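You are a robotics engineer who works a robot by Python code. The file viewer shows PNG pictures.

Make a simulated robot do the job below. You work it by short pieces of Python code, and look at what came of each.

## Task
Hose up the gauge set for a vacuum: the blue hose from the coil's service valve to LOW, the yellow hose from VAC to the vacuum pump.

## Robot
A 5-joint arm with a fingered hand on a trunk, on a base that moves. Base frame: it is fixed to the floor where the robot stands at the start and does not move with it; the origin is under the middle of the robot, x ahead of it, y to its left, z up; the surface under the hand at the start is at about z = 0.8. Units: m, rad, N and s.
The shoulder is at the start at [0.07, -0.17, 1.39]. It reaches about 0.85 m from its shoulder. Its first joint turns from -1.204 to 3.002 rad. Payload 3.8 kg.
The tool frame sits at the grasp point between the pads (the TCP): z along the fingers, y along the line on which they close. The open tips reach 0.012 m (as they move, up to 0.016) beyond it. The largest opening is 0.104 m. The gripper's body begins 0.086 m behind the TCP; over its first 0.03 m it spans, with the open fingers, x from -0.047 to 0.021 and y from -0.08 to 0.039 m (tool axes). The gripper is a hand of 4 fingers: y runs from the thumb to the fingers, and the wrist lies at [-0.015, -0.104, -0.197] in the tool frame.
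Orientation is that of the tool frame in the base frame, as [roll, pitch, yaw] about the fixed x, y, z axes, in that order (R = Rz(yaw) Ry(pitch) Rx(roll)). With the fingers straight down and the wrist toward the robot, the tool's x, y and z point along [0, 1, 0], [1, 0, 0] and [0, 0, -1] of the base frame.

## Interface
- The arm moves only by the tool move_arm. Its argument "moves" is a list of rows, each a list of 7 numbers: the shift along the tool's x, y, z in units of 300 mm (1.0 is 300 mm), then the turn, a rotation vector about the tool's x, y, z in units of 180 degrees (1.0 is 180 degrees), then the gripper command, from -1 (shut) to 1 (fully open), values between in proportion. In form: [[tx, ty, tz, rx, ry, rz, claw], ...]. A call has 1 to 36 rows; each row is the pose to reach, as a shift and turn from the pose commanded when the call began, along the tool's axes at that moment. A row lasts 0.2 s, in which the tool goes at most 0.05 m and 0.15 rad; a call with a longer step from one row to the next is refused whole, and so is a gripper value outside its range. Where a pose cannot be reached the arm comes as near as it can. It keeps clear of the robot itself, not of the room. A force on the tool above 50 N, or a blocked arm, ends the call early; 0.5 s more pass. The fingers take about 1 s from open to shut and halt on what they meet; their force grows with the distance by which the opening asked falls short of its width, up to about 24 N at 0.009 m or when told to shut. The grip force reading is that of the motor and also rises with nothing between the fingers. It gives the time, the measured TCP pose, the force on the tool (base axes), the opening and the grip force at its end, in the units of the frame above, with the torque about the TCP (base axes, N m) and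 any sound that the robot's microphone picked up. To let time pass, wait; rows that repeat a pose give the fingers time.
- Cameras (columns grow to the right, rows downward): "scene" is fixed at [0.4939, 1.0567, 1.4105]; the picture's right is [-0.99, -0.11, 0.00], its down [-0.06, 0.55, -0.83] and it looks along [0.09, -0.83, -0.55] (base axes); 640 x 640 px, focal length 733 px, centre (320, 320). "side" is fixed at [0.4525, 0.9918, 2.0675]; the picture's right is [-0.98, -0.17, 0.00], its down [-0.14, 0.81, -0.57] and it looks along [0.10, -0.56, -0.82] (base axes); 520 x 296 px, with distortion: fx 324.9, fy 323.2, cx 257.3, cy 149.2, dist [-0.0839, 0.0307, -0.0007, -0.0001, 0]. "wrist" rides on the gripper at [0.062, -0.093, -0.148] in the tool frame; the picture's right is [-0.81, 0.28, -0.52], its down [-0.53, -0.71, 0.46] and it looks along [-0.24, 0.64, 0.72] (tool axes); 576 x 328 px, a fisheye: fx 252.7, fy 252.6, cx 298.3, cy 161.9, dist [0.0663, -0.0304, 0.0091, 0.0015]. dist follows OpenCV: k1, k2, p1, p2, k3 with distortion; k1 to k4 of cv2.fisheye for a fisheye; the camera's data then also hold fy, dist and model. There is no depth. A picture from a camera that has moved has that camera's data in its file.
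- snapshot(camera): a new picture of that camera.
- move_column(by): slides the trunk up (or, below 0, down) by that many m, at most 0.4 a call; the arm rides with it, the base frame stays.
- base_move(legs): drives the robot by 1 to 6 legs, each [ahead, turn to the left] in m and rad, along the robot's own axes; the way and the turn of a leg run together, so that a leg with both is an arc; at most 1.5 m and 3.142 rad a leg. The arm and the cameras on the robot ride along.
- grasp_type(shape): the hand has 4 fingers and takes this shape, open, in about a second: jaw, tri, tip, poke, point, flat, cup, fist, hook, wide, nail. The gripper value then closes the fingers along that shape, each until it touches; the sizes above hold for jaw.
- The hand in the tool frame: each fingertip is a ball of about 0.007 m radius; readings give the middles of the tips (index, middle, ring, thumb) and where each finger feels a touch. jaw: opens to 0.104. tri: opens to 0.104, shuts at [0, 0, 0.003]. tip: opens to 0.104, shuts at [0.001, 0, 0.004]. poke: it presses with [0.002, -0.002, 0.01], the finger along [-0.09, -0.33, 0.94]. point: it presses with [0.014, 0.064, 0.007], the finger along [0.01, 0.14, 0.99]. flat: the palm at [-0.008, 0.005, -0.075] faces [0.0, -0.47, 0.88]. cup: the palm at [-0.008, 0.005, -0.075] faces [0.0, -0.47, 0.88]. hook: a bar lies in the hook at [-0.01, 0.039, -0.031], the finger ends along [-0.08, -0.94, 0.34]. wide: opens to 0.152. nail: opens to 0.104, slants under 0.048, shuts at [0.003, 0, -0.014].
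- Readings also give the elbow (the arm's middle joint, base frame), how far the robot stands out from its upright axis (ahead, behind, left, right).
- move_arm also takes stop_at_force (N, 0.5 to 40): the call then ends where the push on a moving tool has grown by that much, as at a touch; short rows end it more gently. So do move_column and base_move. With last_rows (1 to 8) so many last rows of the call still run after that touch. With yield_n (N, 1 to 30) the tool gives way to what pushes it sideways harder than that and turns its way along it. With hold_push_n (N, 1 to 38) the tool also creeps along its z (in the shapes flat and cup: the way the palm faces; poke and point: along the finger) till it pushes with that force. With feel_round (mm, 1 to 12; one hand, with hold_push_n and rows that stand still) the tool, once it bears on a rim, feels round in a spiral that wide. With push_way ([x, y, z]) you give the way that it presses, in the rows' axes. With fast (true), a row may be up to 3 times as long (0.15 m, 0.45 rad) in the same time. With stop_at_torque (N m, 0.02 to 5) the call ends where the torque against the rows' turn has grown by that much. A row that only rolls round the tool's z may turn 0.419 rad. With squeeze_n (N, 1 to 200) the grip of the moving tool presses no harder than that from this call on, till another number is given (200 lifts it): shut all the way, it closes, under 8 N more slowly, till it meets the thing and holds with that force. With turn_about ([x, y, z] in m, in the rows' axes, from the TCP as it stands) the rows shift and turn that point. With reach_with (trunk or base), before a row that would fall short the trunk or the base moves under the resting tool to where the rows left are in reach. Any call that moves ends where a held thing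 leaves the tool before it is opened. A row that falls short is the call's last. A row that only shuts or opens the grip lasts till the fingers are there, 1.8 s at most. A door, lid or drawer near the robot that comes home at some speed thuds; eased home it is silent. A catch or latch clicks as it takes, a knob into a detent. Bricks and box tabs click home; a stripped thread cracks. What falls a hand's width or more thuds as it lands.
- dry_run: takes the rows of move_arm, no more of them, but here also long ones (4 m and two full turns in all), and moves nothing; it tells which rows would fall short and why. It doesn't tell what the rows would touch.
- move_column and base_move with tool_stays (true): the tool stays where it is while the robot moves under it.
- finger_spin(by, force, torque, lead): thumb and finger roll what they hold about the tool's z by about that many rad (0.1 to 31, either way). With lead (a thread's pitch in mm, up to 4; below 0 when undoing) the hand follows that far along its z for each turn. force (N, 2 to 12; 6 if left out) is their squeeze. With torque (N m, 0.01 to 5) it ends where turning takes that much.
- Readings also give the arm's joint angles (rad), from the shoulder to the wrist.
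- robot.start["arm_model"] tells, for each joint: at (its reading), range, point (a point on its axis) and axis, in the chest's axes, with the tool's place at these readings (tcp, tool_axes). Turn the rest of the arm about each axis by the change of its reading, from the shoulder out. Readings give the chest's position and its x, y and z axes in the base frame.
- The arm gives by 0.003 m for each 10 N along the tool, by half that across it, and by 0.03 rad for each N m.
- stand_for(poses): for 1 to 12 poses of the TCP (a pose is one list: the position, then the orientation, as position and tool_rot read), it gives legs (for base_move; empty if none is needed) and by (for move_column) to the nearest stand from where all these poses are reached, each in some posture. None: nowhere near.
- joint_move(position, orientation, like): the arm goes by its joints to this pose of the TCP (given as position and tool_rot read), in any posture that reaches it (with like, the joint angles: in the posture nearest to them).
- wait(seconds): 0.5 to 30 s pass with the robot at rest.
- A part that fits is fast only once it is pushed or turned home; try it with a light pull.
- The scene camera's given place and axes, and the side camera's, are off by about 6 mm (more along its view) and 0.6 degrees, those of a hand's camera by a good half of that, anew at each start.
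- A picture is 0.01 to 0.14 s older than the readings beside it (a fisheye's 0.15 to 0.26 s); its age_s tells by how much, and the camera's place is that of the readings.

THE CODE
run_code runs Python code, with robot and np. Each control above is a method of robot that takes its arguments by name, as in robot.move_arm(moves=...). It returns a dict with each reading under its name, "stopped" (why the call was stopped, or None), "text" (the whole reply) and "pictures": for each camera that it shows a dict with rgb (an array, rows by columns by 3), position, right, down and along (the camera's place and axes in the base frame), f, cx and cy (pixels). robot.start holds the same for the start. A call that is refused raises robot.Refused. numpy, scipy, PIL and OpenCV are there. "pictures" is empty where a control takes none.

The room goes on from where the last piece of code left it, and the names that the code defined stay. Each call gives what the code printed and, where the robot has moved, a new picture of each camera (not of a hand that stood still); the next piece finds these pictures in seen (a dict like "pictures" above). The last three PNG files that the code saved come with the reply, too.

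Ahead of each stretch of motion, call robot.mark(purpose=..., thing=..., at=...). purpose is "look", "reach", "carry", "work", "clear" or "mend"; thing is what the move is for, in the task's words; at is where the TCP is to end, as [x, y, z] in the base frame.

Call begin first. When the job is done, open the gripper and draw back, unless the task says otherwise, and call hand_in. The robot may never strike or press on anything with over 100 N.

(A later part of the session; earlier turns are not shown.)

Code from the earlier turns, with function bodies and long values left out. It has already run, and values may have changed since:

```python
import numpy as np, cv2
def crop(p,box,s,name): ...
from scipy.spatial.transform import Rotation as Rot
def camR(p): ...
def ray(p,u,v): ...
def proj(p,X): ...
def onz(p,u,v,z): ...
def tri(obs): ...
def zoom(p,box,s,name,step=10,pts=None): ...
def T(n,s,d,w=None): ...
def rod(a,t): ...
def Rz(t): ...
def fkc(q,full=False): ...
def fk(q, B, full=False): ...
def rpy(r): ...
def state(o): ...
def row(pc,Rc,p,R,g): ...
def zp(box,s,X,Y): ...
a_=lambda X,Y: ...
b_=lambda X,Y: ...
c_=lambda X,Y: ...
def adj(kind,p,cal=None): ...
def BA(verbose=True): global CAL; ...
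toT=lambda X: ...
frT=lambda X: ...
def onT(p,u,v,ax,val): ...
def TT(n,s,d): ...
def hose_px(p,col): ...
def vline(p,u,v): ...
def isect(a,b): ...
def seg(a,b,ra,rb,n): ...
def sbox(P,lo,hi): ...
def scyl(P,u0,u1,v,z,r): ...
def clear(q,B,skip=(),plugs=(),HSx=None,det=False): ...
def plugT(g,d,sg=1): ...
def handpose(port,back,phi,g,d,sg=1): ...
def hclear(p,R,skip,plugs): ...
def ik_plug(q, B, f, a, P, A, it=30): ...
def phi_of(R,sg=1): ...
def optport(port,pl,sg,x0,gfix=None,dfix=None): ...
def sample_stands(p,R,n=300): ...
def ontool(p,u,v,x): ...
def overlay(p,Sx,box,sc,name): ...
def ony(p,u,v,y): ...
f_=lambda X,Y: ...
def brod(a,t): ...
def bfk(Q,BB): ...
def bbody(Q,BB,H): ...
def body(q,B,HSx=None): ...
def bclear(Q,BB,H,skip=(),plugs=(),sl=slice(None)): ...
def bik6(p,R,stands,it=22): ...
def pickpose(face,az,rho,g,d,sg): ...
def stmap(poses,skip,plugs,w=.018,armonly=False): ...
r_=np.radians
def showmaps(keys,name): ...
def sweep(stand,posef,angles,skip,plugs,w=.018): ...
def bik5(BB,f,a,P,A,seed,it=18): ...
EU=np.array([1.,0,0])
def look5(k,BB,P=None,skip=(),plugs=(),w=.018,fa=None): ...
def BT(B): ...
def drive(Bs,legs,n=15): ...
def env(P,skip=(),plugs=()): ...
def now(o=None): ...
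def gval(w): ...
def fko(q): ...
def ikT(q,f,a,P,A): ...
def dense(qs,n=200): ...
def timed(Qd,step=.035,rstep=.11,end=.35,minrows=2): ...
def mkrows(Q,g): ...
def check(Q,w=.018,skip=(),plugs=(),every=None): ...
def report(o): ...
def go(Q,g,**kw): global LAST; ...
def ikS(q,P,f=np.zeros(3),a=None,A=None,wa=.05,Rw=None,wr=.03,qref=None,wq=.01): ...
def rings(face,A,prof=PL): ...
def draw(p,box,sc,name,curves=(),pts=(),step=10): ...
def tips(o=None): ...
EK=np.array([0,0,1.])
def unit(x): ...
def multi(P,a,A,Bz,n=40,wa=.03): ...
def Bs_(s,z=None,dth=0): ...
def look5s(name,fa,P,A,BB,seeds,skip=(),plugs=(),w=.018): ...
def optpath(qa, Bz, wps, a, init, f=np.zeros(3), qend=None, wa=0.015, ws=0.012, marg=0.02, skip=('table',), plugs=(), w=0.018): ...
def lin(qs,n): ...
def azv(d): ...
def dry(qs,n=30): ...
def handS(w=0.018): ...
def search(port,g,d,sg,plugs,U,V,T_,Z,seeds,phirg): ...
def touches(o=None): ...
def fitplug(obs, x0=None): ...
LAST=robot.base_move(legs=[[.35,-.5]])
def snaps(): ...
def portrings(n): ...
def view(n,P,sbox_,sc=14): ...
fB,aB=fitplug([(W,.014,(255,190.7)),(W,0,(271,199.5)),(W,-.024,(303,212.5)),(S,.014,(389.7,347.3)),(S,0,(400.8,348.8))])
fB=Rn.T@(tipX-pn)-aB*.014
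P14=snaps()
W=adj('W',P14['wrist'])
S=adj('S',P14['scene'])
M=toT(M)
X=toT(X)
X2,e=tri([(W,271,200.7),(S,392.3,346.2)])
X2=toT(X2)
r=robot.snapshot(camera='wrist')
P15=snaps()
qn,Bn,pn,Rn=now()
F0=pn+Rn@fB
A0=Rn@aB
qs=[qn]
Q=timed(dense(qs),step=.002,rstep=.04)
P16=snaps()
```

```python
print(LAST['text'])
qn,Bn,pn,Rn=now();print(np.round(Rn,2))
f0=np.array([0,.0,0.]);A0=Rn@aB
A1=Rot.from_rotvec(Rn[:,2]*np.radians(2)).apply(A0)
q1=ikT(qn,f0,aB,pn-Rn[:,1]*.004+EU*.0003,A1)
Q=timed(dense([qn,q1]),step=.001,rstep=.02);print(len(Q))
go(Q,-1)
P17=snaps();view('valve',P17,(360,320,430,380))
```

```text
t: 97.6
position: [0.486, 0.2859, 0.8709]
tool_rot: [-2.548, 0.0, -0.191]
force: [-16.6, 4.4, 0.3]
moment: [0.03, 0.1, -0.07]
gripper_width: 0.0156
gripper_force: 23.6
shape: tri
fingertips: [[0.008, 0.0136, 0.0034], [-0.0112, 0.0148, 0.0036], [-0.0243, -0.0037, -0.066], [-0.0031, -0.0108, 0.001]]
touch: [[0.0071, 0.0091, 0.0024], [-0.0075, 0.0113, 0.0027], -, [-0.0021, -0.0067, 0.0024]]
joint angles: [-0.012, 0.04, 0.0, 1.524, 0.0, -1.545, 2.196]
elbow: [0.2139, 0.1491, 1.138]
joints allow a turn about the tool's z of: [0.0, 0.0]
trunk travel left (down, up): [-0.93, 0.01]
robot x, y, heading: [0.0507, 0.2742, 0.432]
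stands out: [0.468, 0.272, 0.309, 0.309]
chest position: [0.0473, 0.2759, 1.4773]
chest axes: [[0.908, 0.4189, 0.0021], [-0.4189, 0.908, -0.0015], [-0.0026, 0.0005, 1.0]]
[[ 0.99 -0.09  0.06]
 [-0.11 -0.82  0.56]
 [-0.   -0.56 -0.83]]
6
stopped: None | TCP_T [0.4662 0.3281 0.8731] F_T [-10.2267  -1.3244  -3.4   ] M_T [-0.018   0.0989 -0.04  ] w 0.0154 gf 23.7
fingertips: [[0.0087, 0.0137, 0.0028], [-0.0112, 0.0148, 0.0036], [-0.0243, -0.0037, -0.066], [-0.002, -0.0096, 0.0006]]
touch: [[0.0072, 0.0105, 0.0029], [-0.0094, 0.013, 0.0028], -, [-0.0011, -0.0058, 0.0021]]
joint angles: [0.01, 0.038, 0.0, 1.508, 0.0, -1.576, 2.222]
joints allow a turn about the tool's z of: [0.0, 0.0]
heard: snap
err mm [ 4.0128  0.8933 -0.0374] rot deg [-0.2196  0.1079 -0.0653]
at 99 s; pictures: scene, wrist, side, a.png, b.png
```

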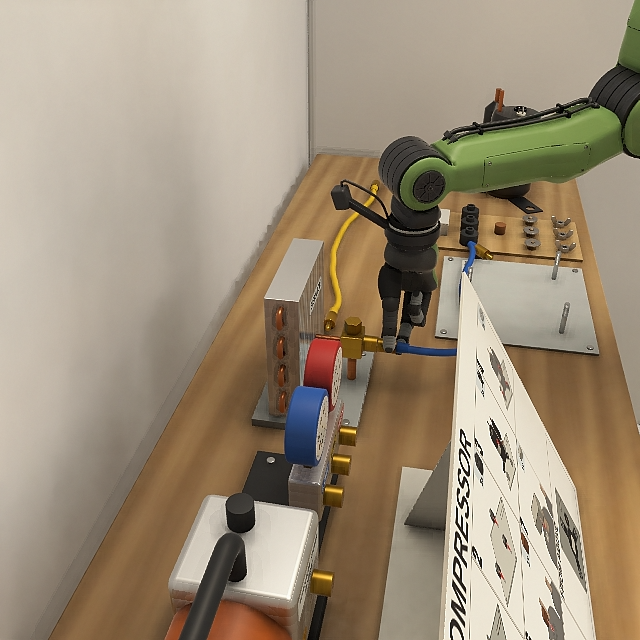

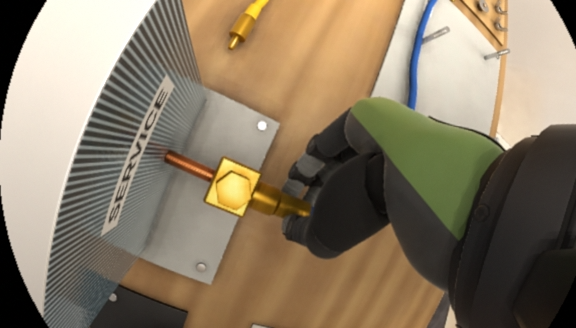

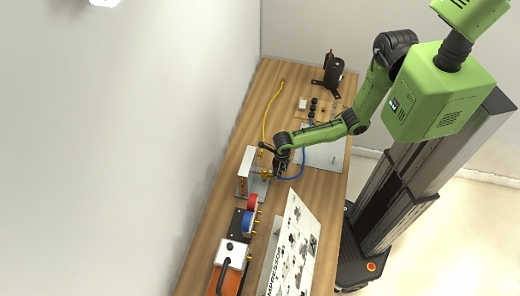

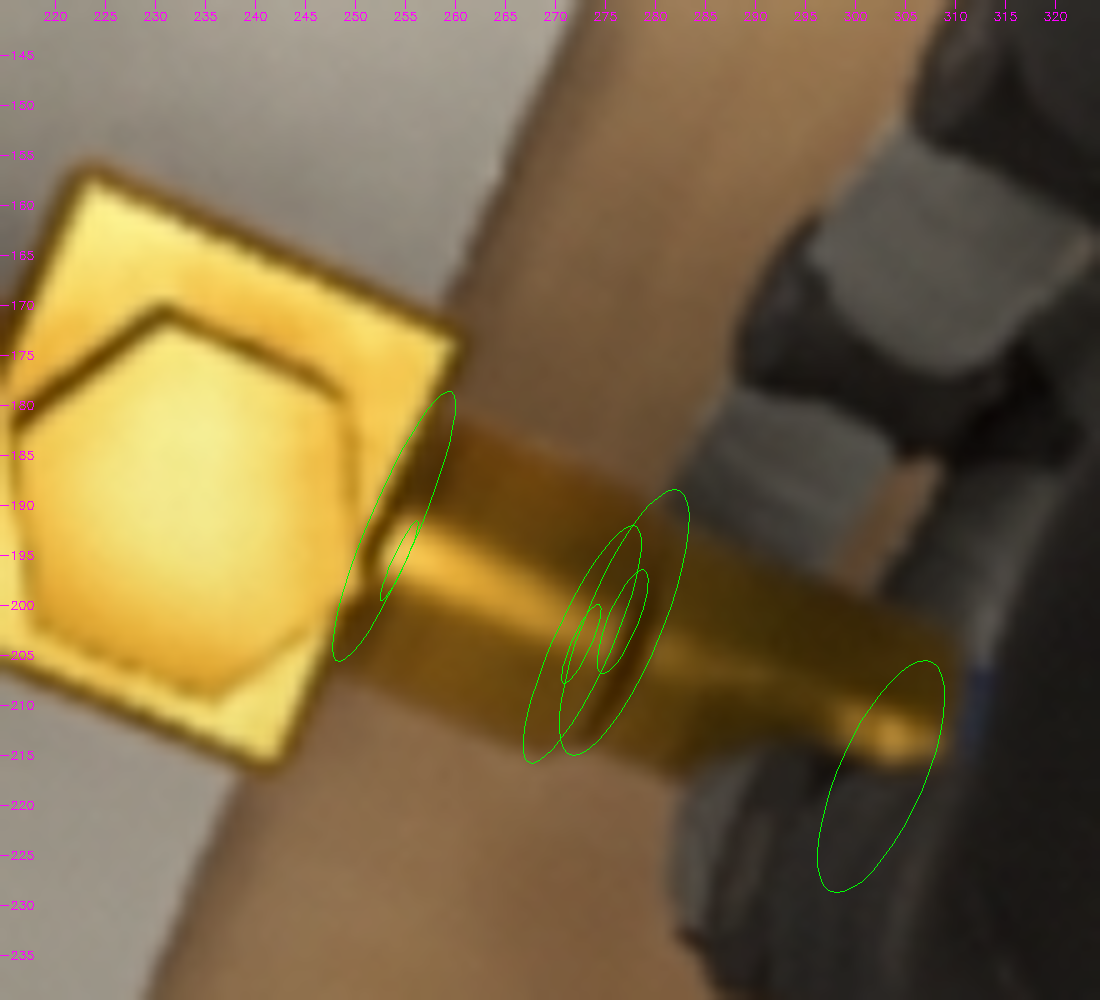

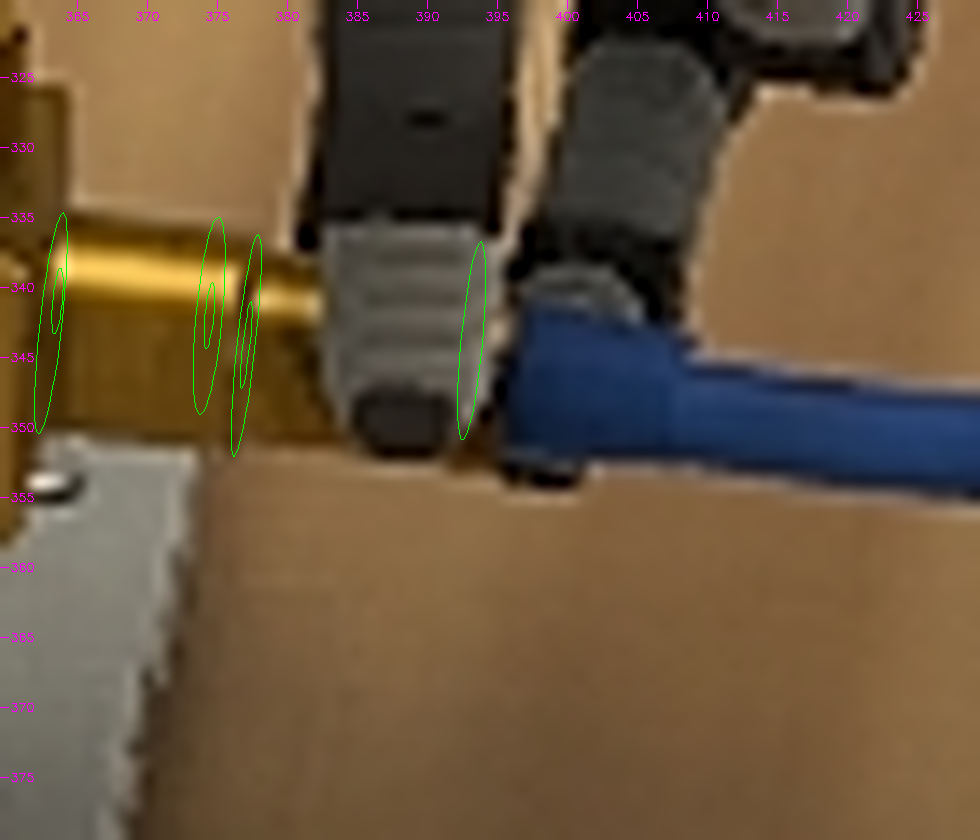

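```python
qn,Bn,pn,Rn=now();A0=Rn@aB
q1=ikT(qn,np.zeros(3),aB,pn-EU*.0095+Rn[:,1]*.001,A0)
robot.mark(purpose='work',thing='blue hose: light pull on the service valve plug',at=[float(x) for x in frT(pn-EU*.003)])
Q=timed(dense([qn,q1]),step=.003,rstep=.02);Q=np.vstack([Q,Q[-1:]]);print(len(Q))
go(Q,-1)
P18=snaps();view('valve',P18,(360,320,430,380))
```

```text
7
stopped: None | TCP_T [0.4653 0.327  0.8736] F_T [ 2.9033 -1.1709 -2.6   ] M_T [0.0275 0.0323 0.01  ] w 0.0154 gf 23.8
fingertips: [[0.0079, 0.0153, 0.0029], [-0.0087, 0.0148, 0.0032], [-0.0243, -0.0037, -0.066], [-0.0006, -0.0101, 0.0006]]
touch: [[0.0081, 0.0116, 0.003], [-0.0089, 0.0117, 0.0025], -, [-0.0005, -0.0064, 0.0016]]
joint angles: [-0.009, 0.035, 0.0, 1.532, 0.0, -1.562, 2.224]
joints allow a turn about the tool's z of: [0.0, 0.0]
err mm [ 8.7196 -0.3509  1.0492] rot deg [ 0.2973 -0.7242  0.0026]
at 101 s; pictures: scene, wrist, side, a.png, b.png
```

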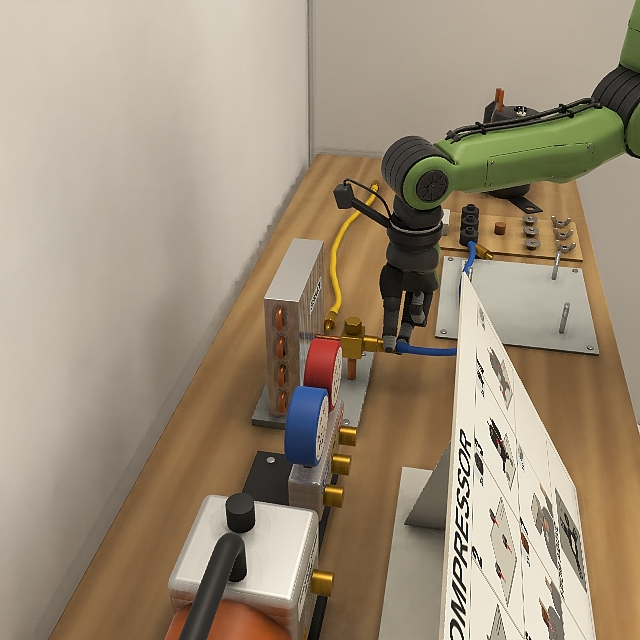

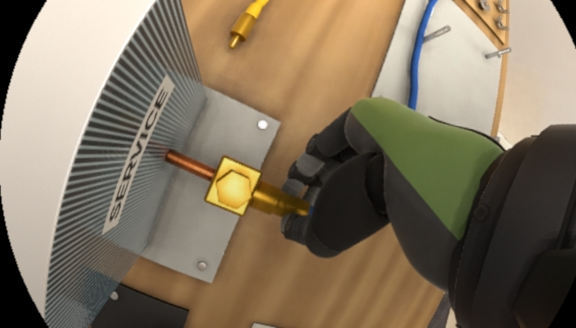

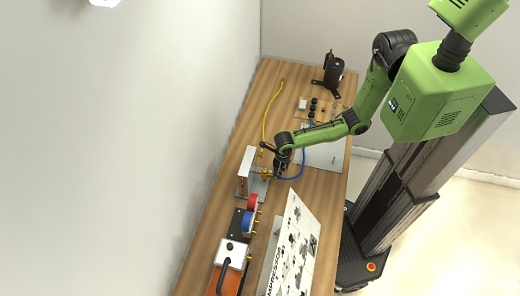

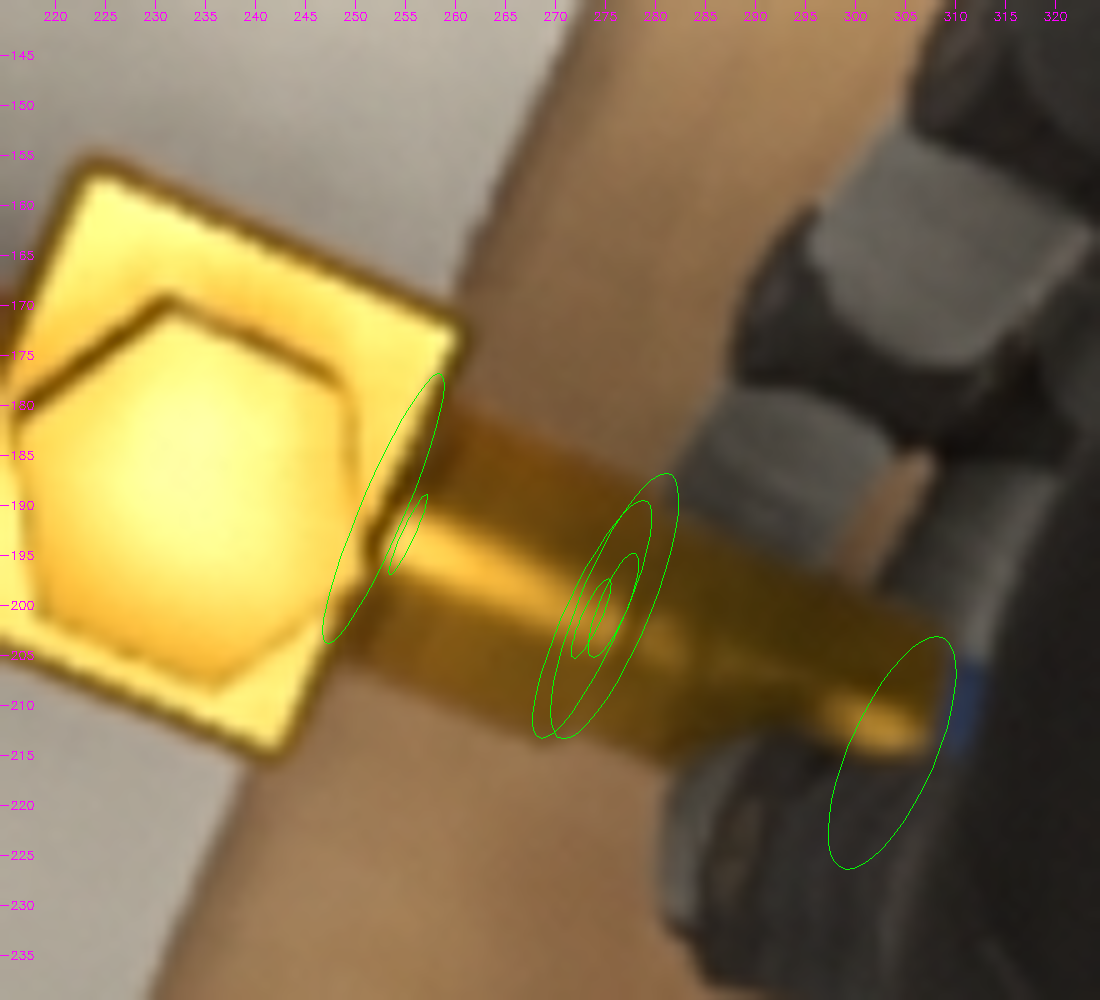

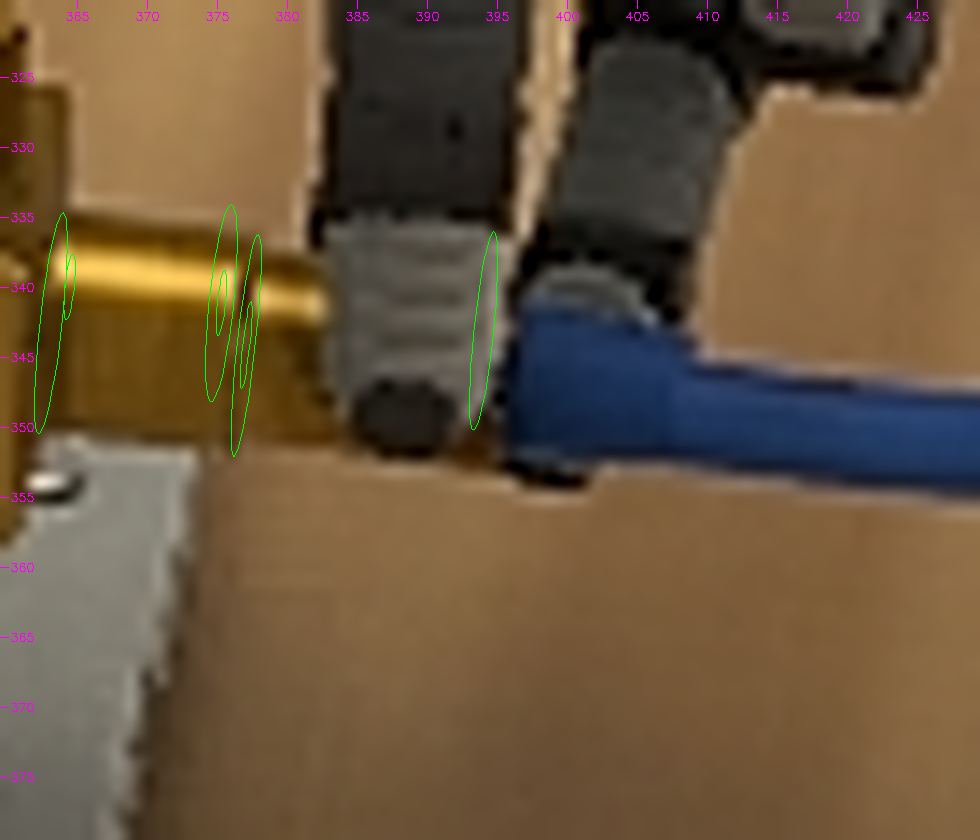

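```python
zoom(P18['scene'],(430,195,530,295),10,'a.png',5);zoom(P18['side'],(270,90,350,190),10,'b.png',5);zoom(P18['wrist'],(380,0,540,130),7,'c.png',10)
```

```text
at 101 s; pictures: a.png, b.png, c.png
```

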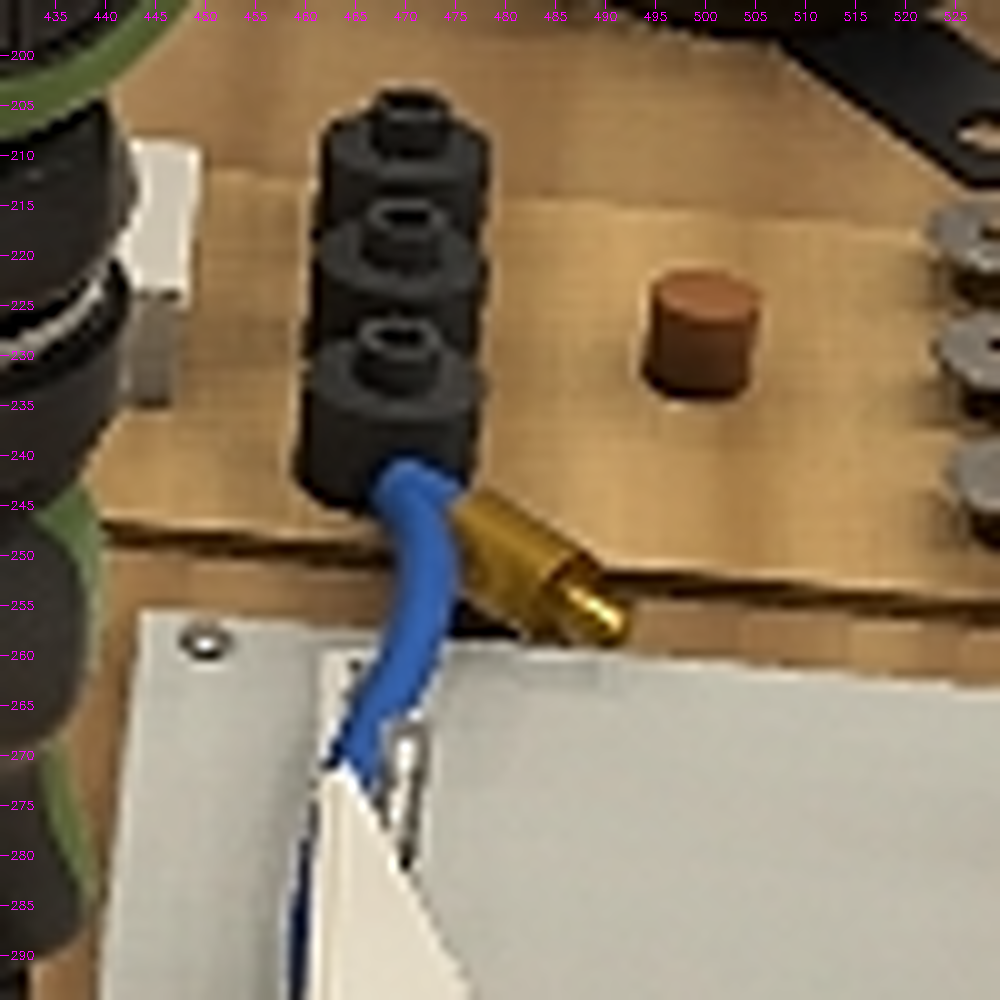

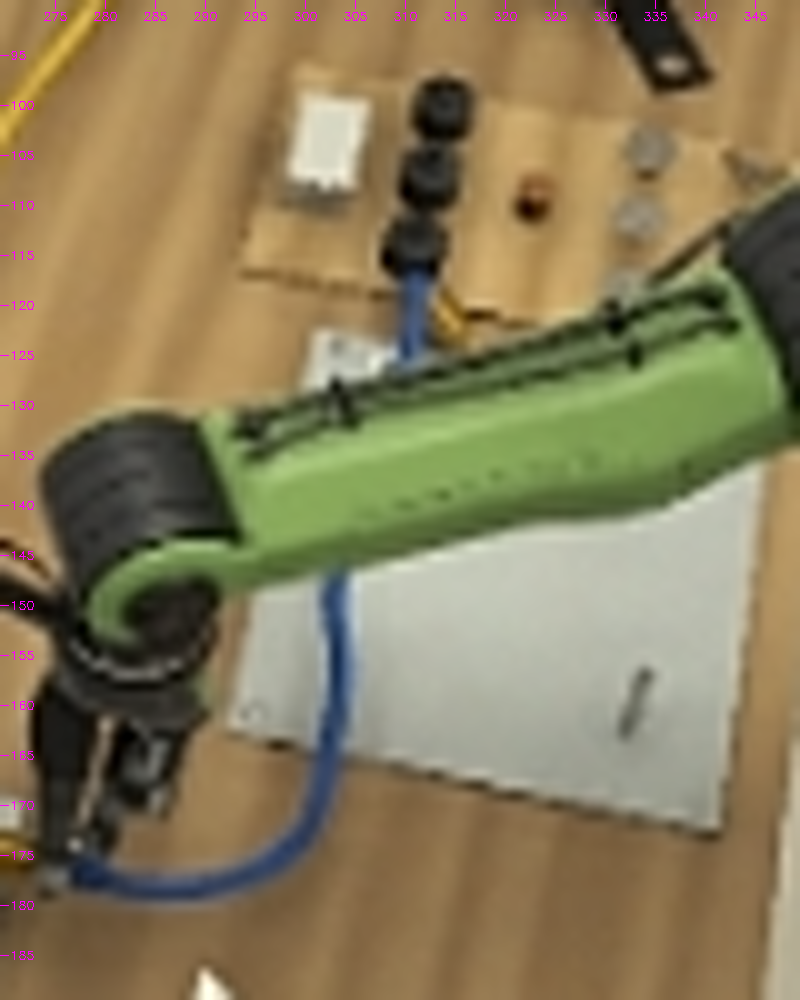

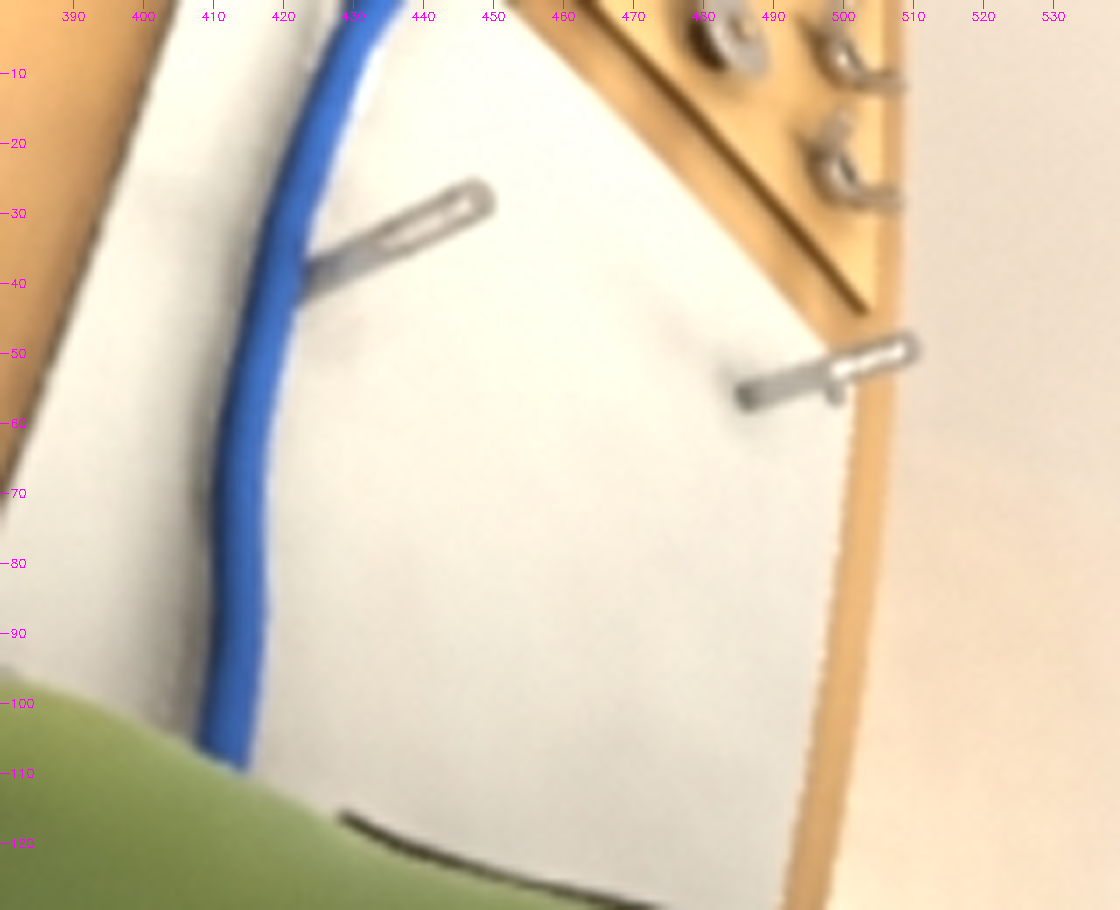

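```python
S=adj('S',P18['scene']);D=adj('D',P18['side']);W=adj('W',P18['wrist'])
zoom(P18['scene'],(460,235,500,270),24,'a.png',5);zoom(P18['side'],(304,110,326,130),40,'b.png',2)
for z in (.81,.814,.818):
    print(z,[np.round(onT(S,*uv,2,z),4) for uv in [(491.3,257),(485.5,254.8),(474.5,247.5),(470,243.5)]])
    print(z,[np.round(onT(D,*uv,2,z),4) for uv in [(316.3,123),(313,119),(311.3,117)]])
```

```text
0.81 [array([ 0.3303, -0.0522,  0.81  ]), array([ 0.3401, -0.0583,  0.81  ]), array([ 0.3592, -0.0818,  0.81  ]), array([ 0.3673, -0.0955,  0.81  ])]
0.81 [array([ 0.3362, -0.0624,  0.81  ]), array([ 0.3564, -0.0844,  0.81  ]), array([ 0.3669, -0.0955,  0.81  ])]
0.814 [array([ 0.3308, -0.0447,  0.814 ]), array([ 0.3406, -0.0507,  0.814 ]), array([ 0.3595, -0.074 ,  0.814 ]), array([ 0.3676, -0.0876,  0.814 ])]
0.814 [array([ 0.3363, -0.059 ,  0.814 ]), array([ 0.3564, -0.0809,  0.814 ]), array([ 0.3669, -0.092 ,  0.814 ])]
0.818 [array([ 0.3313, -0.0371,  0.818 ]), array([ 0.341 , -0.0431,  0.818 ]), array([ 0.3598, -0.0663,  0.818 ]), array([ 0.3678, -0.0798,  0.818 ])]
0.818 [array([ 0.3364, -0.0555,  0.818 ]), array([ 0.3565, -0.0774,  0.818 ]), array([ 0.3669, -0.0885,  0.818 ])]
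at 101 s; pictures: a.png, b.png
```

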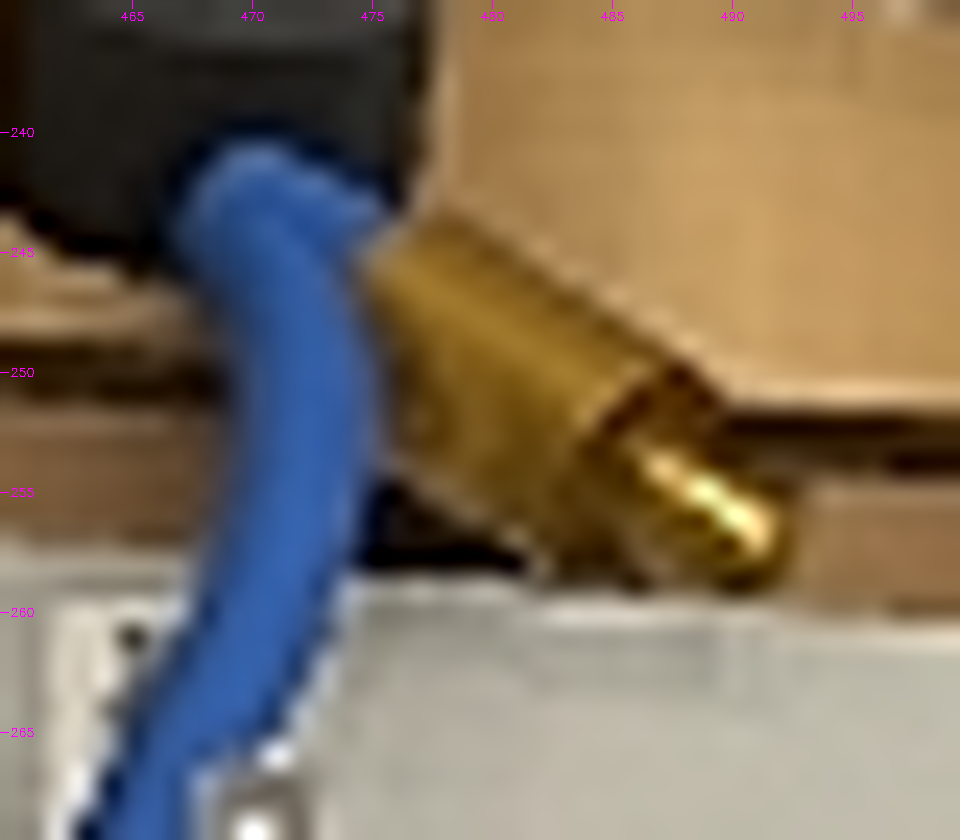

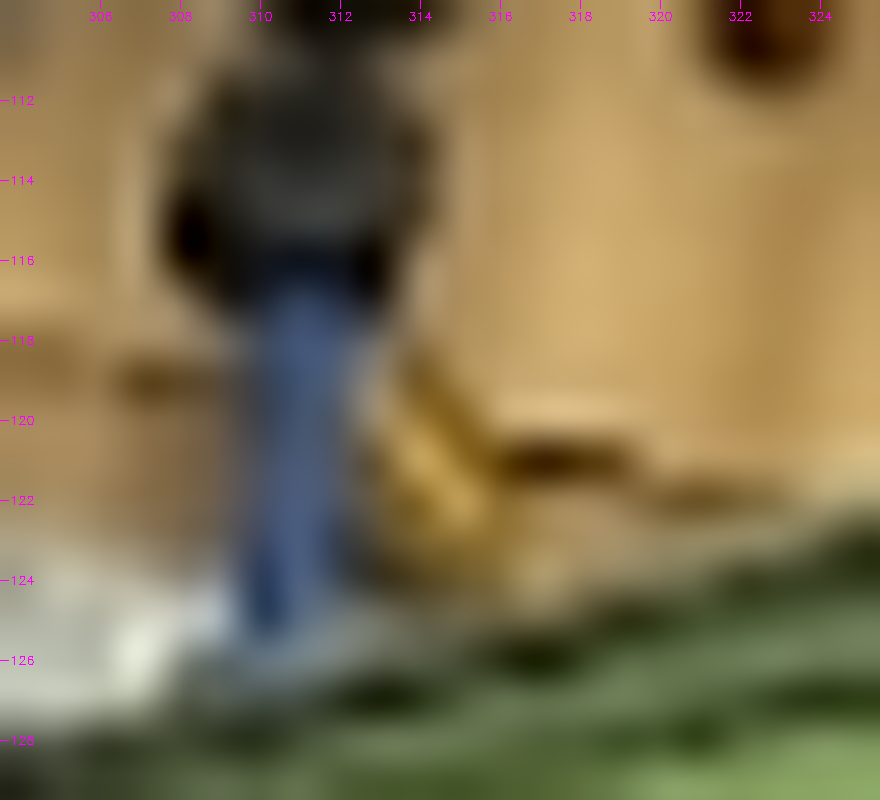

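```python
def levels(P,B,seeds=None,g=2,d=.017,azs=np.arange(-180,180,5)):
    f,a=plugT(r_(g),d,1);out=[]
    for sd in seeds or [[0,.4,1.2,-1.3,2.0],[0,.4,1.2,-1.0,.3],[-.4,.5,1.4,-1.,-1.2],[-.5,.5,1.4,-1.2,2.6]]:
        for az in azs:
            Q,ok,roll,sv=bik5(np.array([B]),f,a,np.array(P),azv(az),sd,25)
            if ok[0] and abs(roll[0])<3 and not any(o[0]==az for o in out): out.append((az,round(roll[0],1),np.round(Q[0],2),round(sv[0],3)))
    return sorted(out,key=lambda o:o[0])
Bn=now()[1]
for B in [Bn,Bs_(-.11),[-.01,.34,1.48,1.1],[-.05,.349,1.48,1.109]]:
    for P in ([.48,-.02,.809],[.365,-.03,.81]):
        print(np.round(B,3),P)
        for o in levels(P,np.array(B)): print('    ',o)
```

```text
[0.03  0.277 1.477 0.512] [0.48, -0.02, 0.809]
     (np.int64(-25), np.float64(-2.9), array([ 0.03,  0.44,  0.95, -1.54,  2.37]), np.float64(0.077))
     (np.int64(-20), np.float64(-1.2), array([-0.03,  0.44,  1.02, -1.5 ,  2.32]), np.float64(0.085))
     (np.int64(-15), np.float64(0.3), array([-0.08,  0.45,  1.08, -1.47,  2.26]), np.float64(0.092))
     (np.int64(-10), np.float64(1.7), array([-0.12,  0.46,  1.13, -1.42,  2.2 ]), np.float64(0.097))
     (np.int64(-5), np.float64(2.8), array([-0.16,  0.48,  1.17, -1.38,  2.15]), np.float64(0.102))
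     (np.int64(80), np.float64(2.1), array([-0.47,  0.62,  1.24, -0.39,  1.07]), np.float64(0.086))
     (np.int64(85), np.float64(0.6), array([-0.48,  0.63,  1.21, -0.3 ,  1.01]), np.float64(0.08))
     (np.int64(90), np.float64(-1.2), array([-0.49,  0.63,  1.18, -0.2 ,  0.94]), np.float64(0.073))
[0.03  0.277 1.477 0.512] [0.365, -0.03, 0.81]
     (np.int64(-20), np.float64(-2.5), array([-0.37,  0.41,  1.37, -1.56,  2.46]), np.float64(0.097))
     (np.int64(-15), np.float64(-0.1), array([-0.42,  0.43,  1.42, -1.5 ,  2.41]), np.float64(0.1))
     (np.int64(-10), np.float64(2.0), array([-0.46,  0.44,  1.45, -1.43,  2.35]), np.float64(0.103))
     (np.int64(105), np.float64(2.2), array([-0.75,  0.63,  1.3 , -0.02,  0.8 ]), np.float64(0.061))
     (np.int64(110), np.float64(-0.9), array([-0.74,  0.63,  1.24,  0.11,  0.73]), np.float64(0.051))
[-0.066  0.223  1.477  0.512] [0.48, -0.02, 0.809]
     (np.int64(70), np.float64(2.3), array([-0.13,  0.53,  1.07, -0.6 ,  1.01]), np.float64(0.095))
     (np.int64(75), np.float64(0.5), array([-0.15,  0.54,  1.06, -0.52,  0.95]), np.float64(0.089))
     (np.int64(80), np.float64(-1.5), array([-0.17,  0.54,  1.05, -0.43,  0.9 ]), np.float64(0.082))
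[-0.066  0.223  1.477  0.512] [0.365, -0.03, 0.81]
     (np.int64(-30), np.float64(-2.2), array([ 0.01,  0.37,  1.04, -1.64,  2.48]), np.float64(0.078))
     (np.int64(-25), np.float64(0.1), array([-0.04,  0.38,  1.12, -1.61,  2.42]), np.float64(0.087))
     (np.int64(-20), np.float64(2.0), array([-0.09,  0.39,  1.18, -1.57,  2.36]), np.float64(0.094))
     (np.int64(90), np.float64(1.7), array([-0.51,  0.57,  1.33, -0.36,  0.9 ]), np.float64(0.081))
     (np.int64(95), np.float64(-0.5), array([-0.52,  0.58,  1.31, -0.27,  0.84]), np.float64(0.074))
[-0.01  0.34  1.48  1.1 ] [0.48, -0.02, 0.809]
     (np.int64(40), np.float64(-0.5), array([-0.78,  0.63,  0.87, -0.48,  2.32]), np.float64(0.065))
     (np.int64(45), np.float64(2.0), array([-0.79,  0.64,  0.83, -0.37,  2.26]), np.float64(0.06))
[-0.01  0.34  1.48  1.1 ] [0.365, -0.03, 0.81]
     (np.int64(25), np.float64(1.4), array([-0.96,  0.52,  1.14, -0.68,  2.57]), np.float64(0.061))
[-0.05   0.349  1.48   1.109] [0.48, -0.02, 0.809]
     (np.int64(45), np.float64(-1.4), array([-0.65,  0.65,  0.6 , -0.3 ,  2.2 ]), np.float64(0.044))
     (np.int64(50), np.float64(0.6), array([-0.64,  0.65,  0.54, -0.18,  2.12]), np.float64(0.037))
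     (np.int64(55), np.float64(2.0), array([-0.61,  0.65,  0.45, -0.06,  2.03]), np.float64(0.029))
     (np.int64(60), np.float64(2.8), array([-0.56,  0.65,  0.32,  0.08,  1.93]), np.float64(0.016))
[-0.05   0.349  1.48   1.109] [0.365, -0.03, 0.81]
     (np.int64(30), np.float64(0.5), array([-0.91,  0.56,  1.02, -0.58,  2.51]), np.float64(0.063))
at 101 s; pictures: none, as the robot has not moved
```

```python
qn,Bn,pn,Rn=now()
f0=np.array([0,0,.003])
for g in (0,-4,-8,4,8):
    f,a=plugT(r_(g),0,1)
    for az in (88,95):
        Q,ok,roll,sv=bik5(np.array([Bn]),f,a,np.array([.367,-.037,.809]),azv(az),[-.7,.6,1.3,-.2,.9],30);print(g,az,ok,np.round(roll,1),np.round(Q,2),np.round(sv,3))
for P,az in (([.49,.02,.866],100),([.49,.02,.866],110),([.42,.02,.812],100),([.42,.02,.812],110),([.42,.02,.812],120)):
    f,a=plugT(0,0,1);Q,ok,roll,sv=bik5(np.array([Bn]),f,a,np.array(P),azv(az),[-.7,.6,1.3,-.2,.9],30);print(P,az,ok,np.round(roll,1),np.round(Q,2),np.round(sv,3))
```

```text
0 88 [ True] [7.4] [[-0.74  0.62  1.4  -0.28  1.06]] [0.084]
0 95 [ True] [5.4] [[-0.74  0.62  1.36 -0.17  0.95]] [0.076]
-4 88 [ True] [5.9] [[-0.75  0.62  1.35 -0.17  1.1 ]] [0.079]
-4 95 [ True] [3.2] [[-0.75  0.62  1.31 -0.05  1.  ]] [0.07]
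-8 88 [ True] [4.3] [[-0.75  0.62  1.3  -0.05  1.14]] [0.073]
-8 95 [ True] [0.9] [[-0.74  0.62  1.24  0.09  1.03]] [0.062]
4 88 [ True] [9.1] [[-0.72  0.61  1.43 -0.39  1.  ]] [0.089]
4 95 [ True] [7.5] [[-0.73  0.61  1.41 -0.29  0.9 ]] [0.081]
8 88 [ True] [11.] [[-0.7   0.6   1.46 -0.5   0.94]] [0.091]
8 95 [ True] [9.8] [[-0.72  0.6   1.44 -0.41  0.84]] [0.085]
[0.49, 0.02, 0.866] 100 [ True] [-4.7] [[-0.6   0.71  1.49 -0.27  0.94]] [0.08]
[0.49, 0.02, 0.866] 110 [ True] [-10.2] [[-0.62  0.71  1.4  -0.01  0.82]] [0.062]
[0.42, 0.02, 0.812] 100 [ True] [-0.2] [[-0.62  0.56  1.38 -0.2   0.8 ]] [0.071]
[0.42, 0.02, 0.812] 110 [ True] [-7.2] [[-0.62  0.56  1.28  0.08  0.67]] [0.051]
[0.42, 0.02, 0.812] 120 [ True] [-25.] [[-0.51  0.5   0.86  0.73  0.5 ]] [0.009]
at 101 s; pictures: none, as the robot has not moved
```

```python
fH,aH=plugT(r_(-4),0,1)
qh=ikT(np.array([-.75,.62,1.31,-.05,1.]),fH,aH,[.367,-.037,.862],azv(94))
q1=ikT(qn,np.zeros(3),aB,pn-Rn[:,2]*.02-EU*.002,Rn@aB)
q2=ikT(q1,np.zeros(3),aB,pn-Rn[:,2]*.05-EU*.006+EK*.008,Rn@aB)
qm=.5*(q2+qh);qm=ikT(qm,fH,aH,[.41,.13,.945],fko(qm)[1]@aH)
qp=ikT(qh,fH,aH,[.369,-.025,.895],azv(88))
Q=timed(dense([qn,q1,q2,qm,qp,qh]),step=.04,rstep=.13)
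Q=np.vstack([qn,Q]);G=np.r_[gval(.034),np.full(len(Q)-1,gval(.034))]
check(Q[3:-5],.034,skip=('table',),plugs=('valve',),every=2);print(len(Q));check(Q[-5:],.034,skip=('table','studs'),every=1)
print(robot.dry_run(moves=mkrows(Q,G))['text'])
```

```text
[0.456 0.274 0.935] [-0.13  0.13  1.87 -1.75  2.2 ] (0.0518, 'vbody', 18)
    [0.443 0.211 0.945] [-0.31  0.27  2.02 -1.63  2.07] (0.0799, 'studs', 9)
    [0.426 0.167 0.949] [-0.47  0.39  2.09 -1.5   1.93] (0.0774, 'studs', 9)
    [0.41  0.13  0.948] [-0.61  0.51  2.12 -1.35  1.81] (0.0745, 'studs', 9)
    [0.395 0.085 0.938] [-0.75  0.65  2.09 -1.15  1.72] (0.0644, 'studs', 9)
    [0.381 0.035 0.923] [-0.9   0.8   1.99 -0.89  1.65] (0.0487, 'studs', 9)
rows 11 min clear (0.0487, 'studs', 9) at 10 end (0.0487, 'studs', 9)
19
    [0.375 0.012 0.915] [-0.95  0.86  1.93 -0.74  1.6 ] (0.0981, 'tray', 9)
    [ 0.371 -0.009  0.907] [-0.99  0.9   1.84 -0.58  1.53] (0.0786, 'tray', 9)
    [ 0.37  -0.024  0.899] [-1.    0.92  1.76 -0.43  1.45] (0.0645, 'tray', 9)
    [ 0.369 -0.034  0.882] [-0.97  0.86  1.66 -0.31  1.33] (0.0476, 'tray', 9)
    [ 0.367 -0.037  0.865] [-0.92  0.8   1.57 -0.23  1.21] (0.0364, 'tray', 9)
rows 5 min clear (0.0364, 'tray', 9) at 4 end (0.0364, 'tray', 9)
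every row is in reach
fingertips at the last pose, as now bent (base frame): [[0.377, -0.058, 0.86], [0.376, -0.076, 0.859], [0.366, -0.095, 0.929], [0.352, -0.067, 0.865]]
at 101 s; pictures: scene, wrist, side
```

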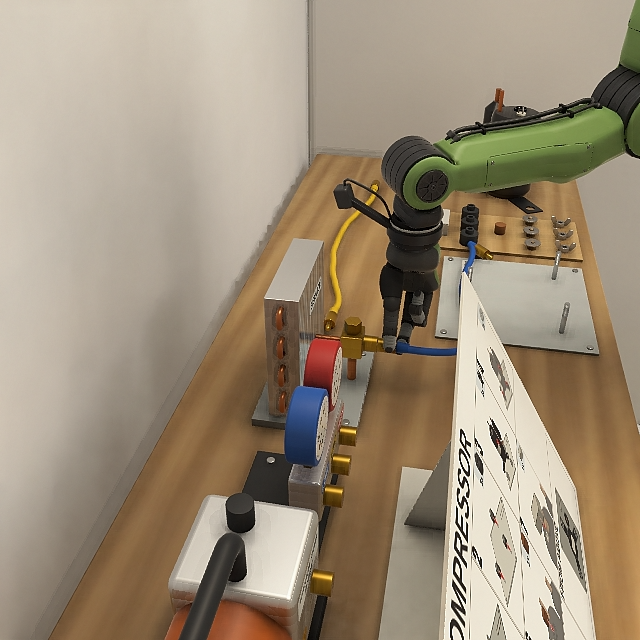

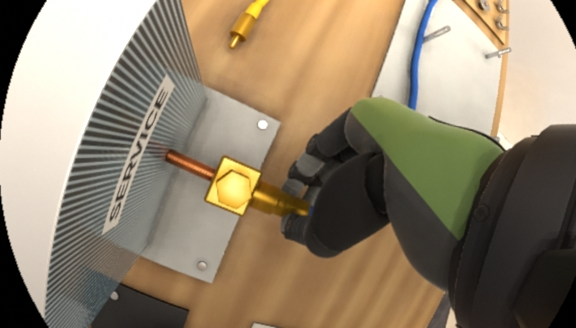

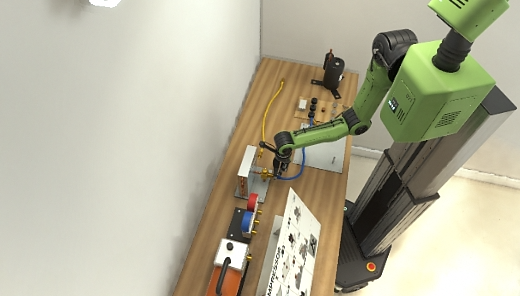

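```python
robot.mark(purpose='clear',thing='blue hose at the service valve',at=[float(x) for x in frT(fko(q2)[0])])
Q=np.vstack([qn,timed(dense([qn,q1,q2]),step=.025,end=.6)]);go(Q,gval(.034),stop_at_force=None) if False else go(Q,gval(.034))
qn,Bn,pn,Rn=now()
robot.mark(purpose='reach',thing='blue hose near its loose end',at=[float(x) for x in frT([.367,-.037,.812])])
Q=timed(dense([qn,qm,qp,qh]),step=.04,rstep=.13);go(Q,gval(.034))
P19=snaps();zoom(P19['wrist'],(220,120,400,280),6,'a.png');zoom(P19['scene'],(430,195,530,295),10,'b.png',5)
```

```text
stopped: None | TCP_T [0.4543 0.3003 0.9236] F_T [ 0.0676  0.4067 -0.1   ] M_T [ 0.0116 -0.0191 -0.01  ] w 0.0365 gf 0.1
fingertips: [[0.0077, 0.0235, 0.004], [-0.0092, 0.0242, 0.0038], [-0.0256, -0.007, -0.0556], [0.0002, -0.0247, 0.0016]]
joint angles: [-0.072, 0.073, 0.0, 1.777, 0.0, -1.759, 2.224]
joints allow a turn about the tool's z of: [0.0, 0.0]
err mm [-1.4315  1.1571  0.6109] rot deg [ 0.3802 -0.3851  0.1678]
stopped: None | TCP_T [ 0.3641 -0.0376  0.8664] F_T [-0.016   0.1994  0.8   ] M_T [-0.0375 -0.0331  0.    ] w 0.0365 gf 0.1
fingertips: [[0.0077, 0.0235, 0.004], [-0.0092, 0.0242, 0.0038], [-0.0256, -0.007, -0.0556], [0.0002, -0.0247, 0.0016]]
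joint angles: [-0.92, 0.799, 0.0, 1.581, 0.0, -0.243, 1.213]
joints allow a turn about the tool's z of: [0.0, 0.0]
err mm [-2.5146  0.2223  1.8239] rot deg [-0.2699  0.2301 -0.0547]
at 107 s; pictures: scene, wrist, side, a.png, b.png
```

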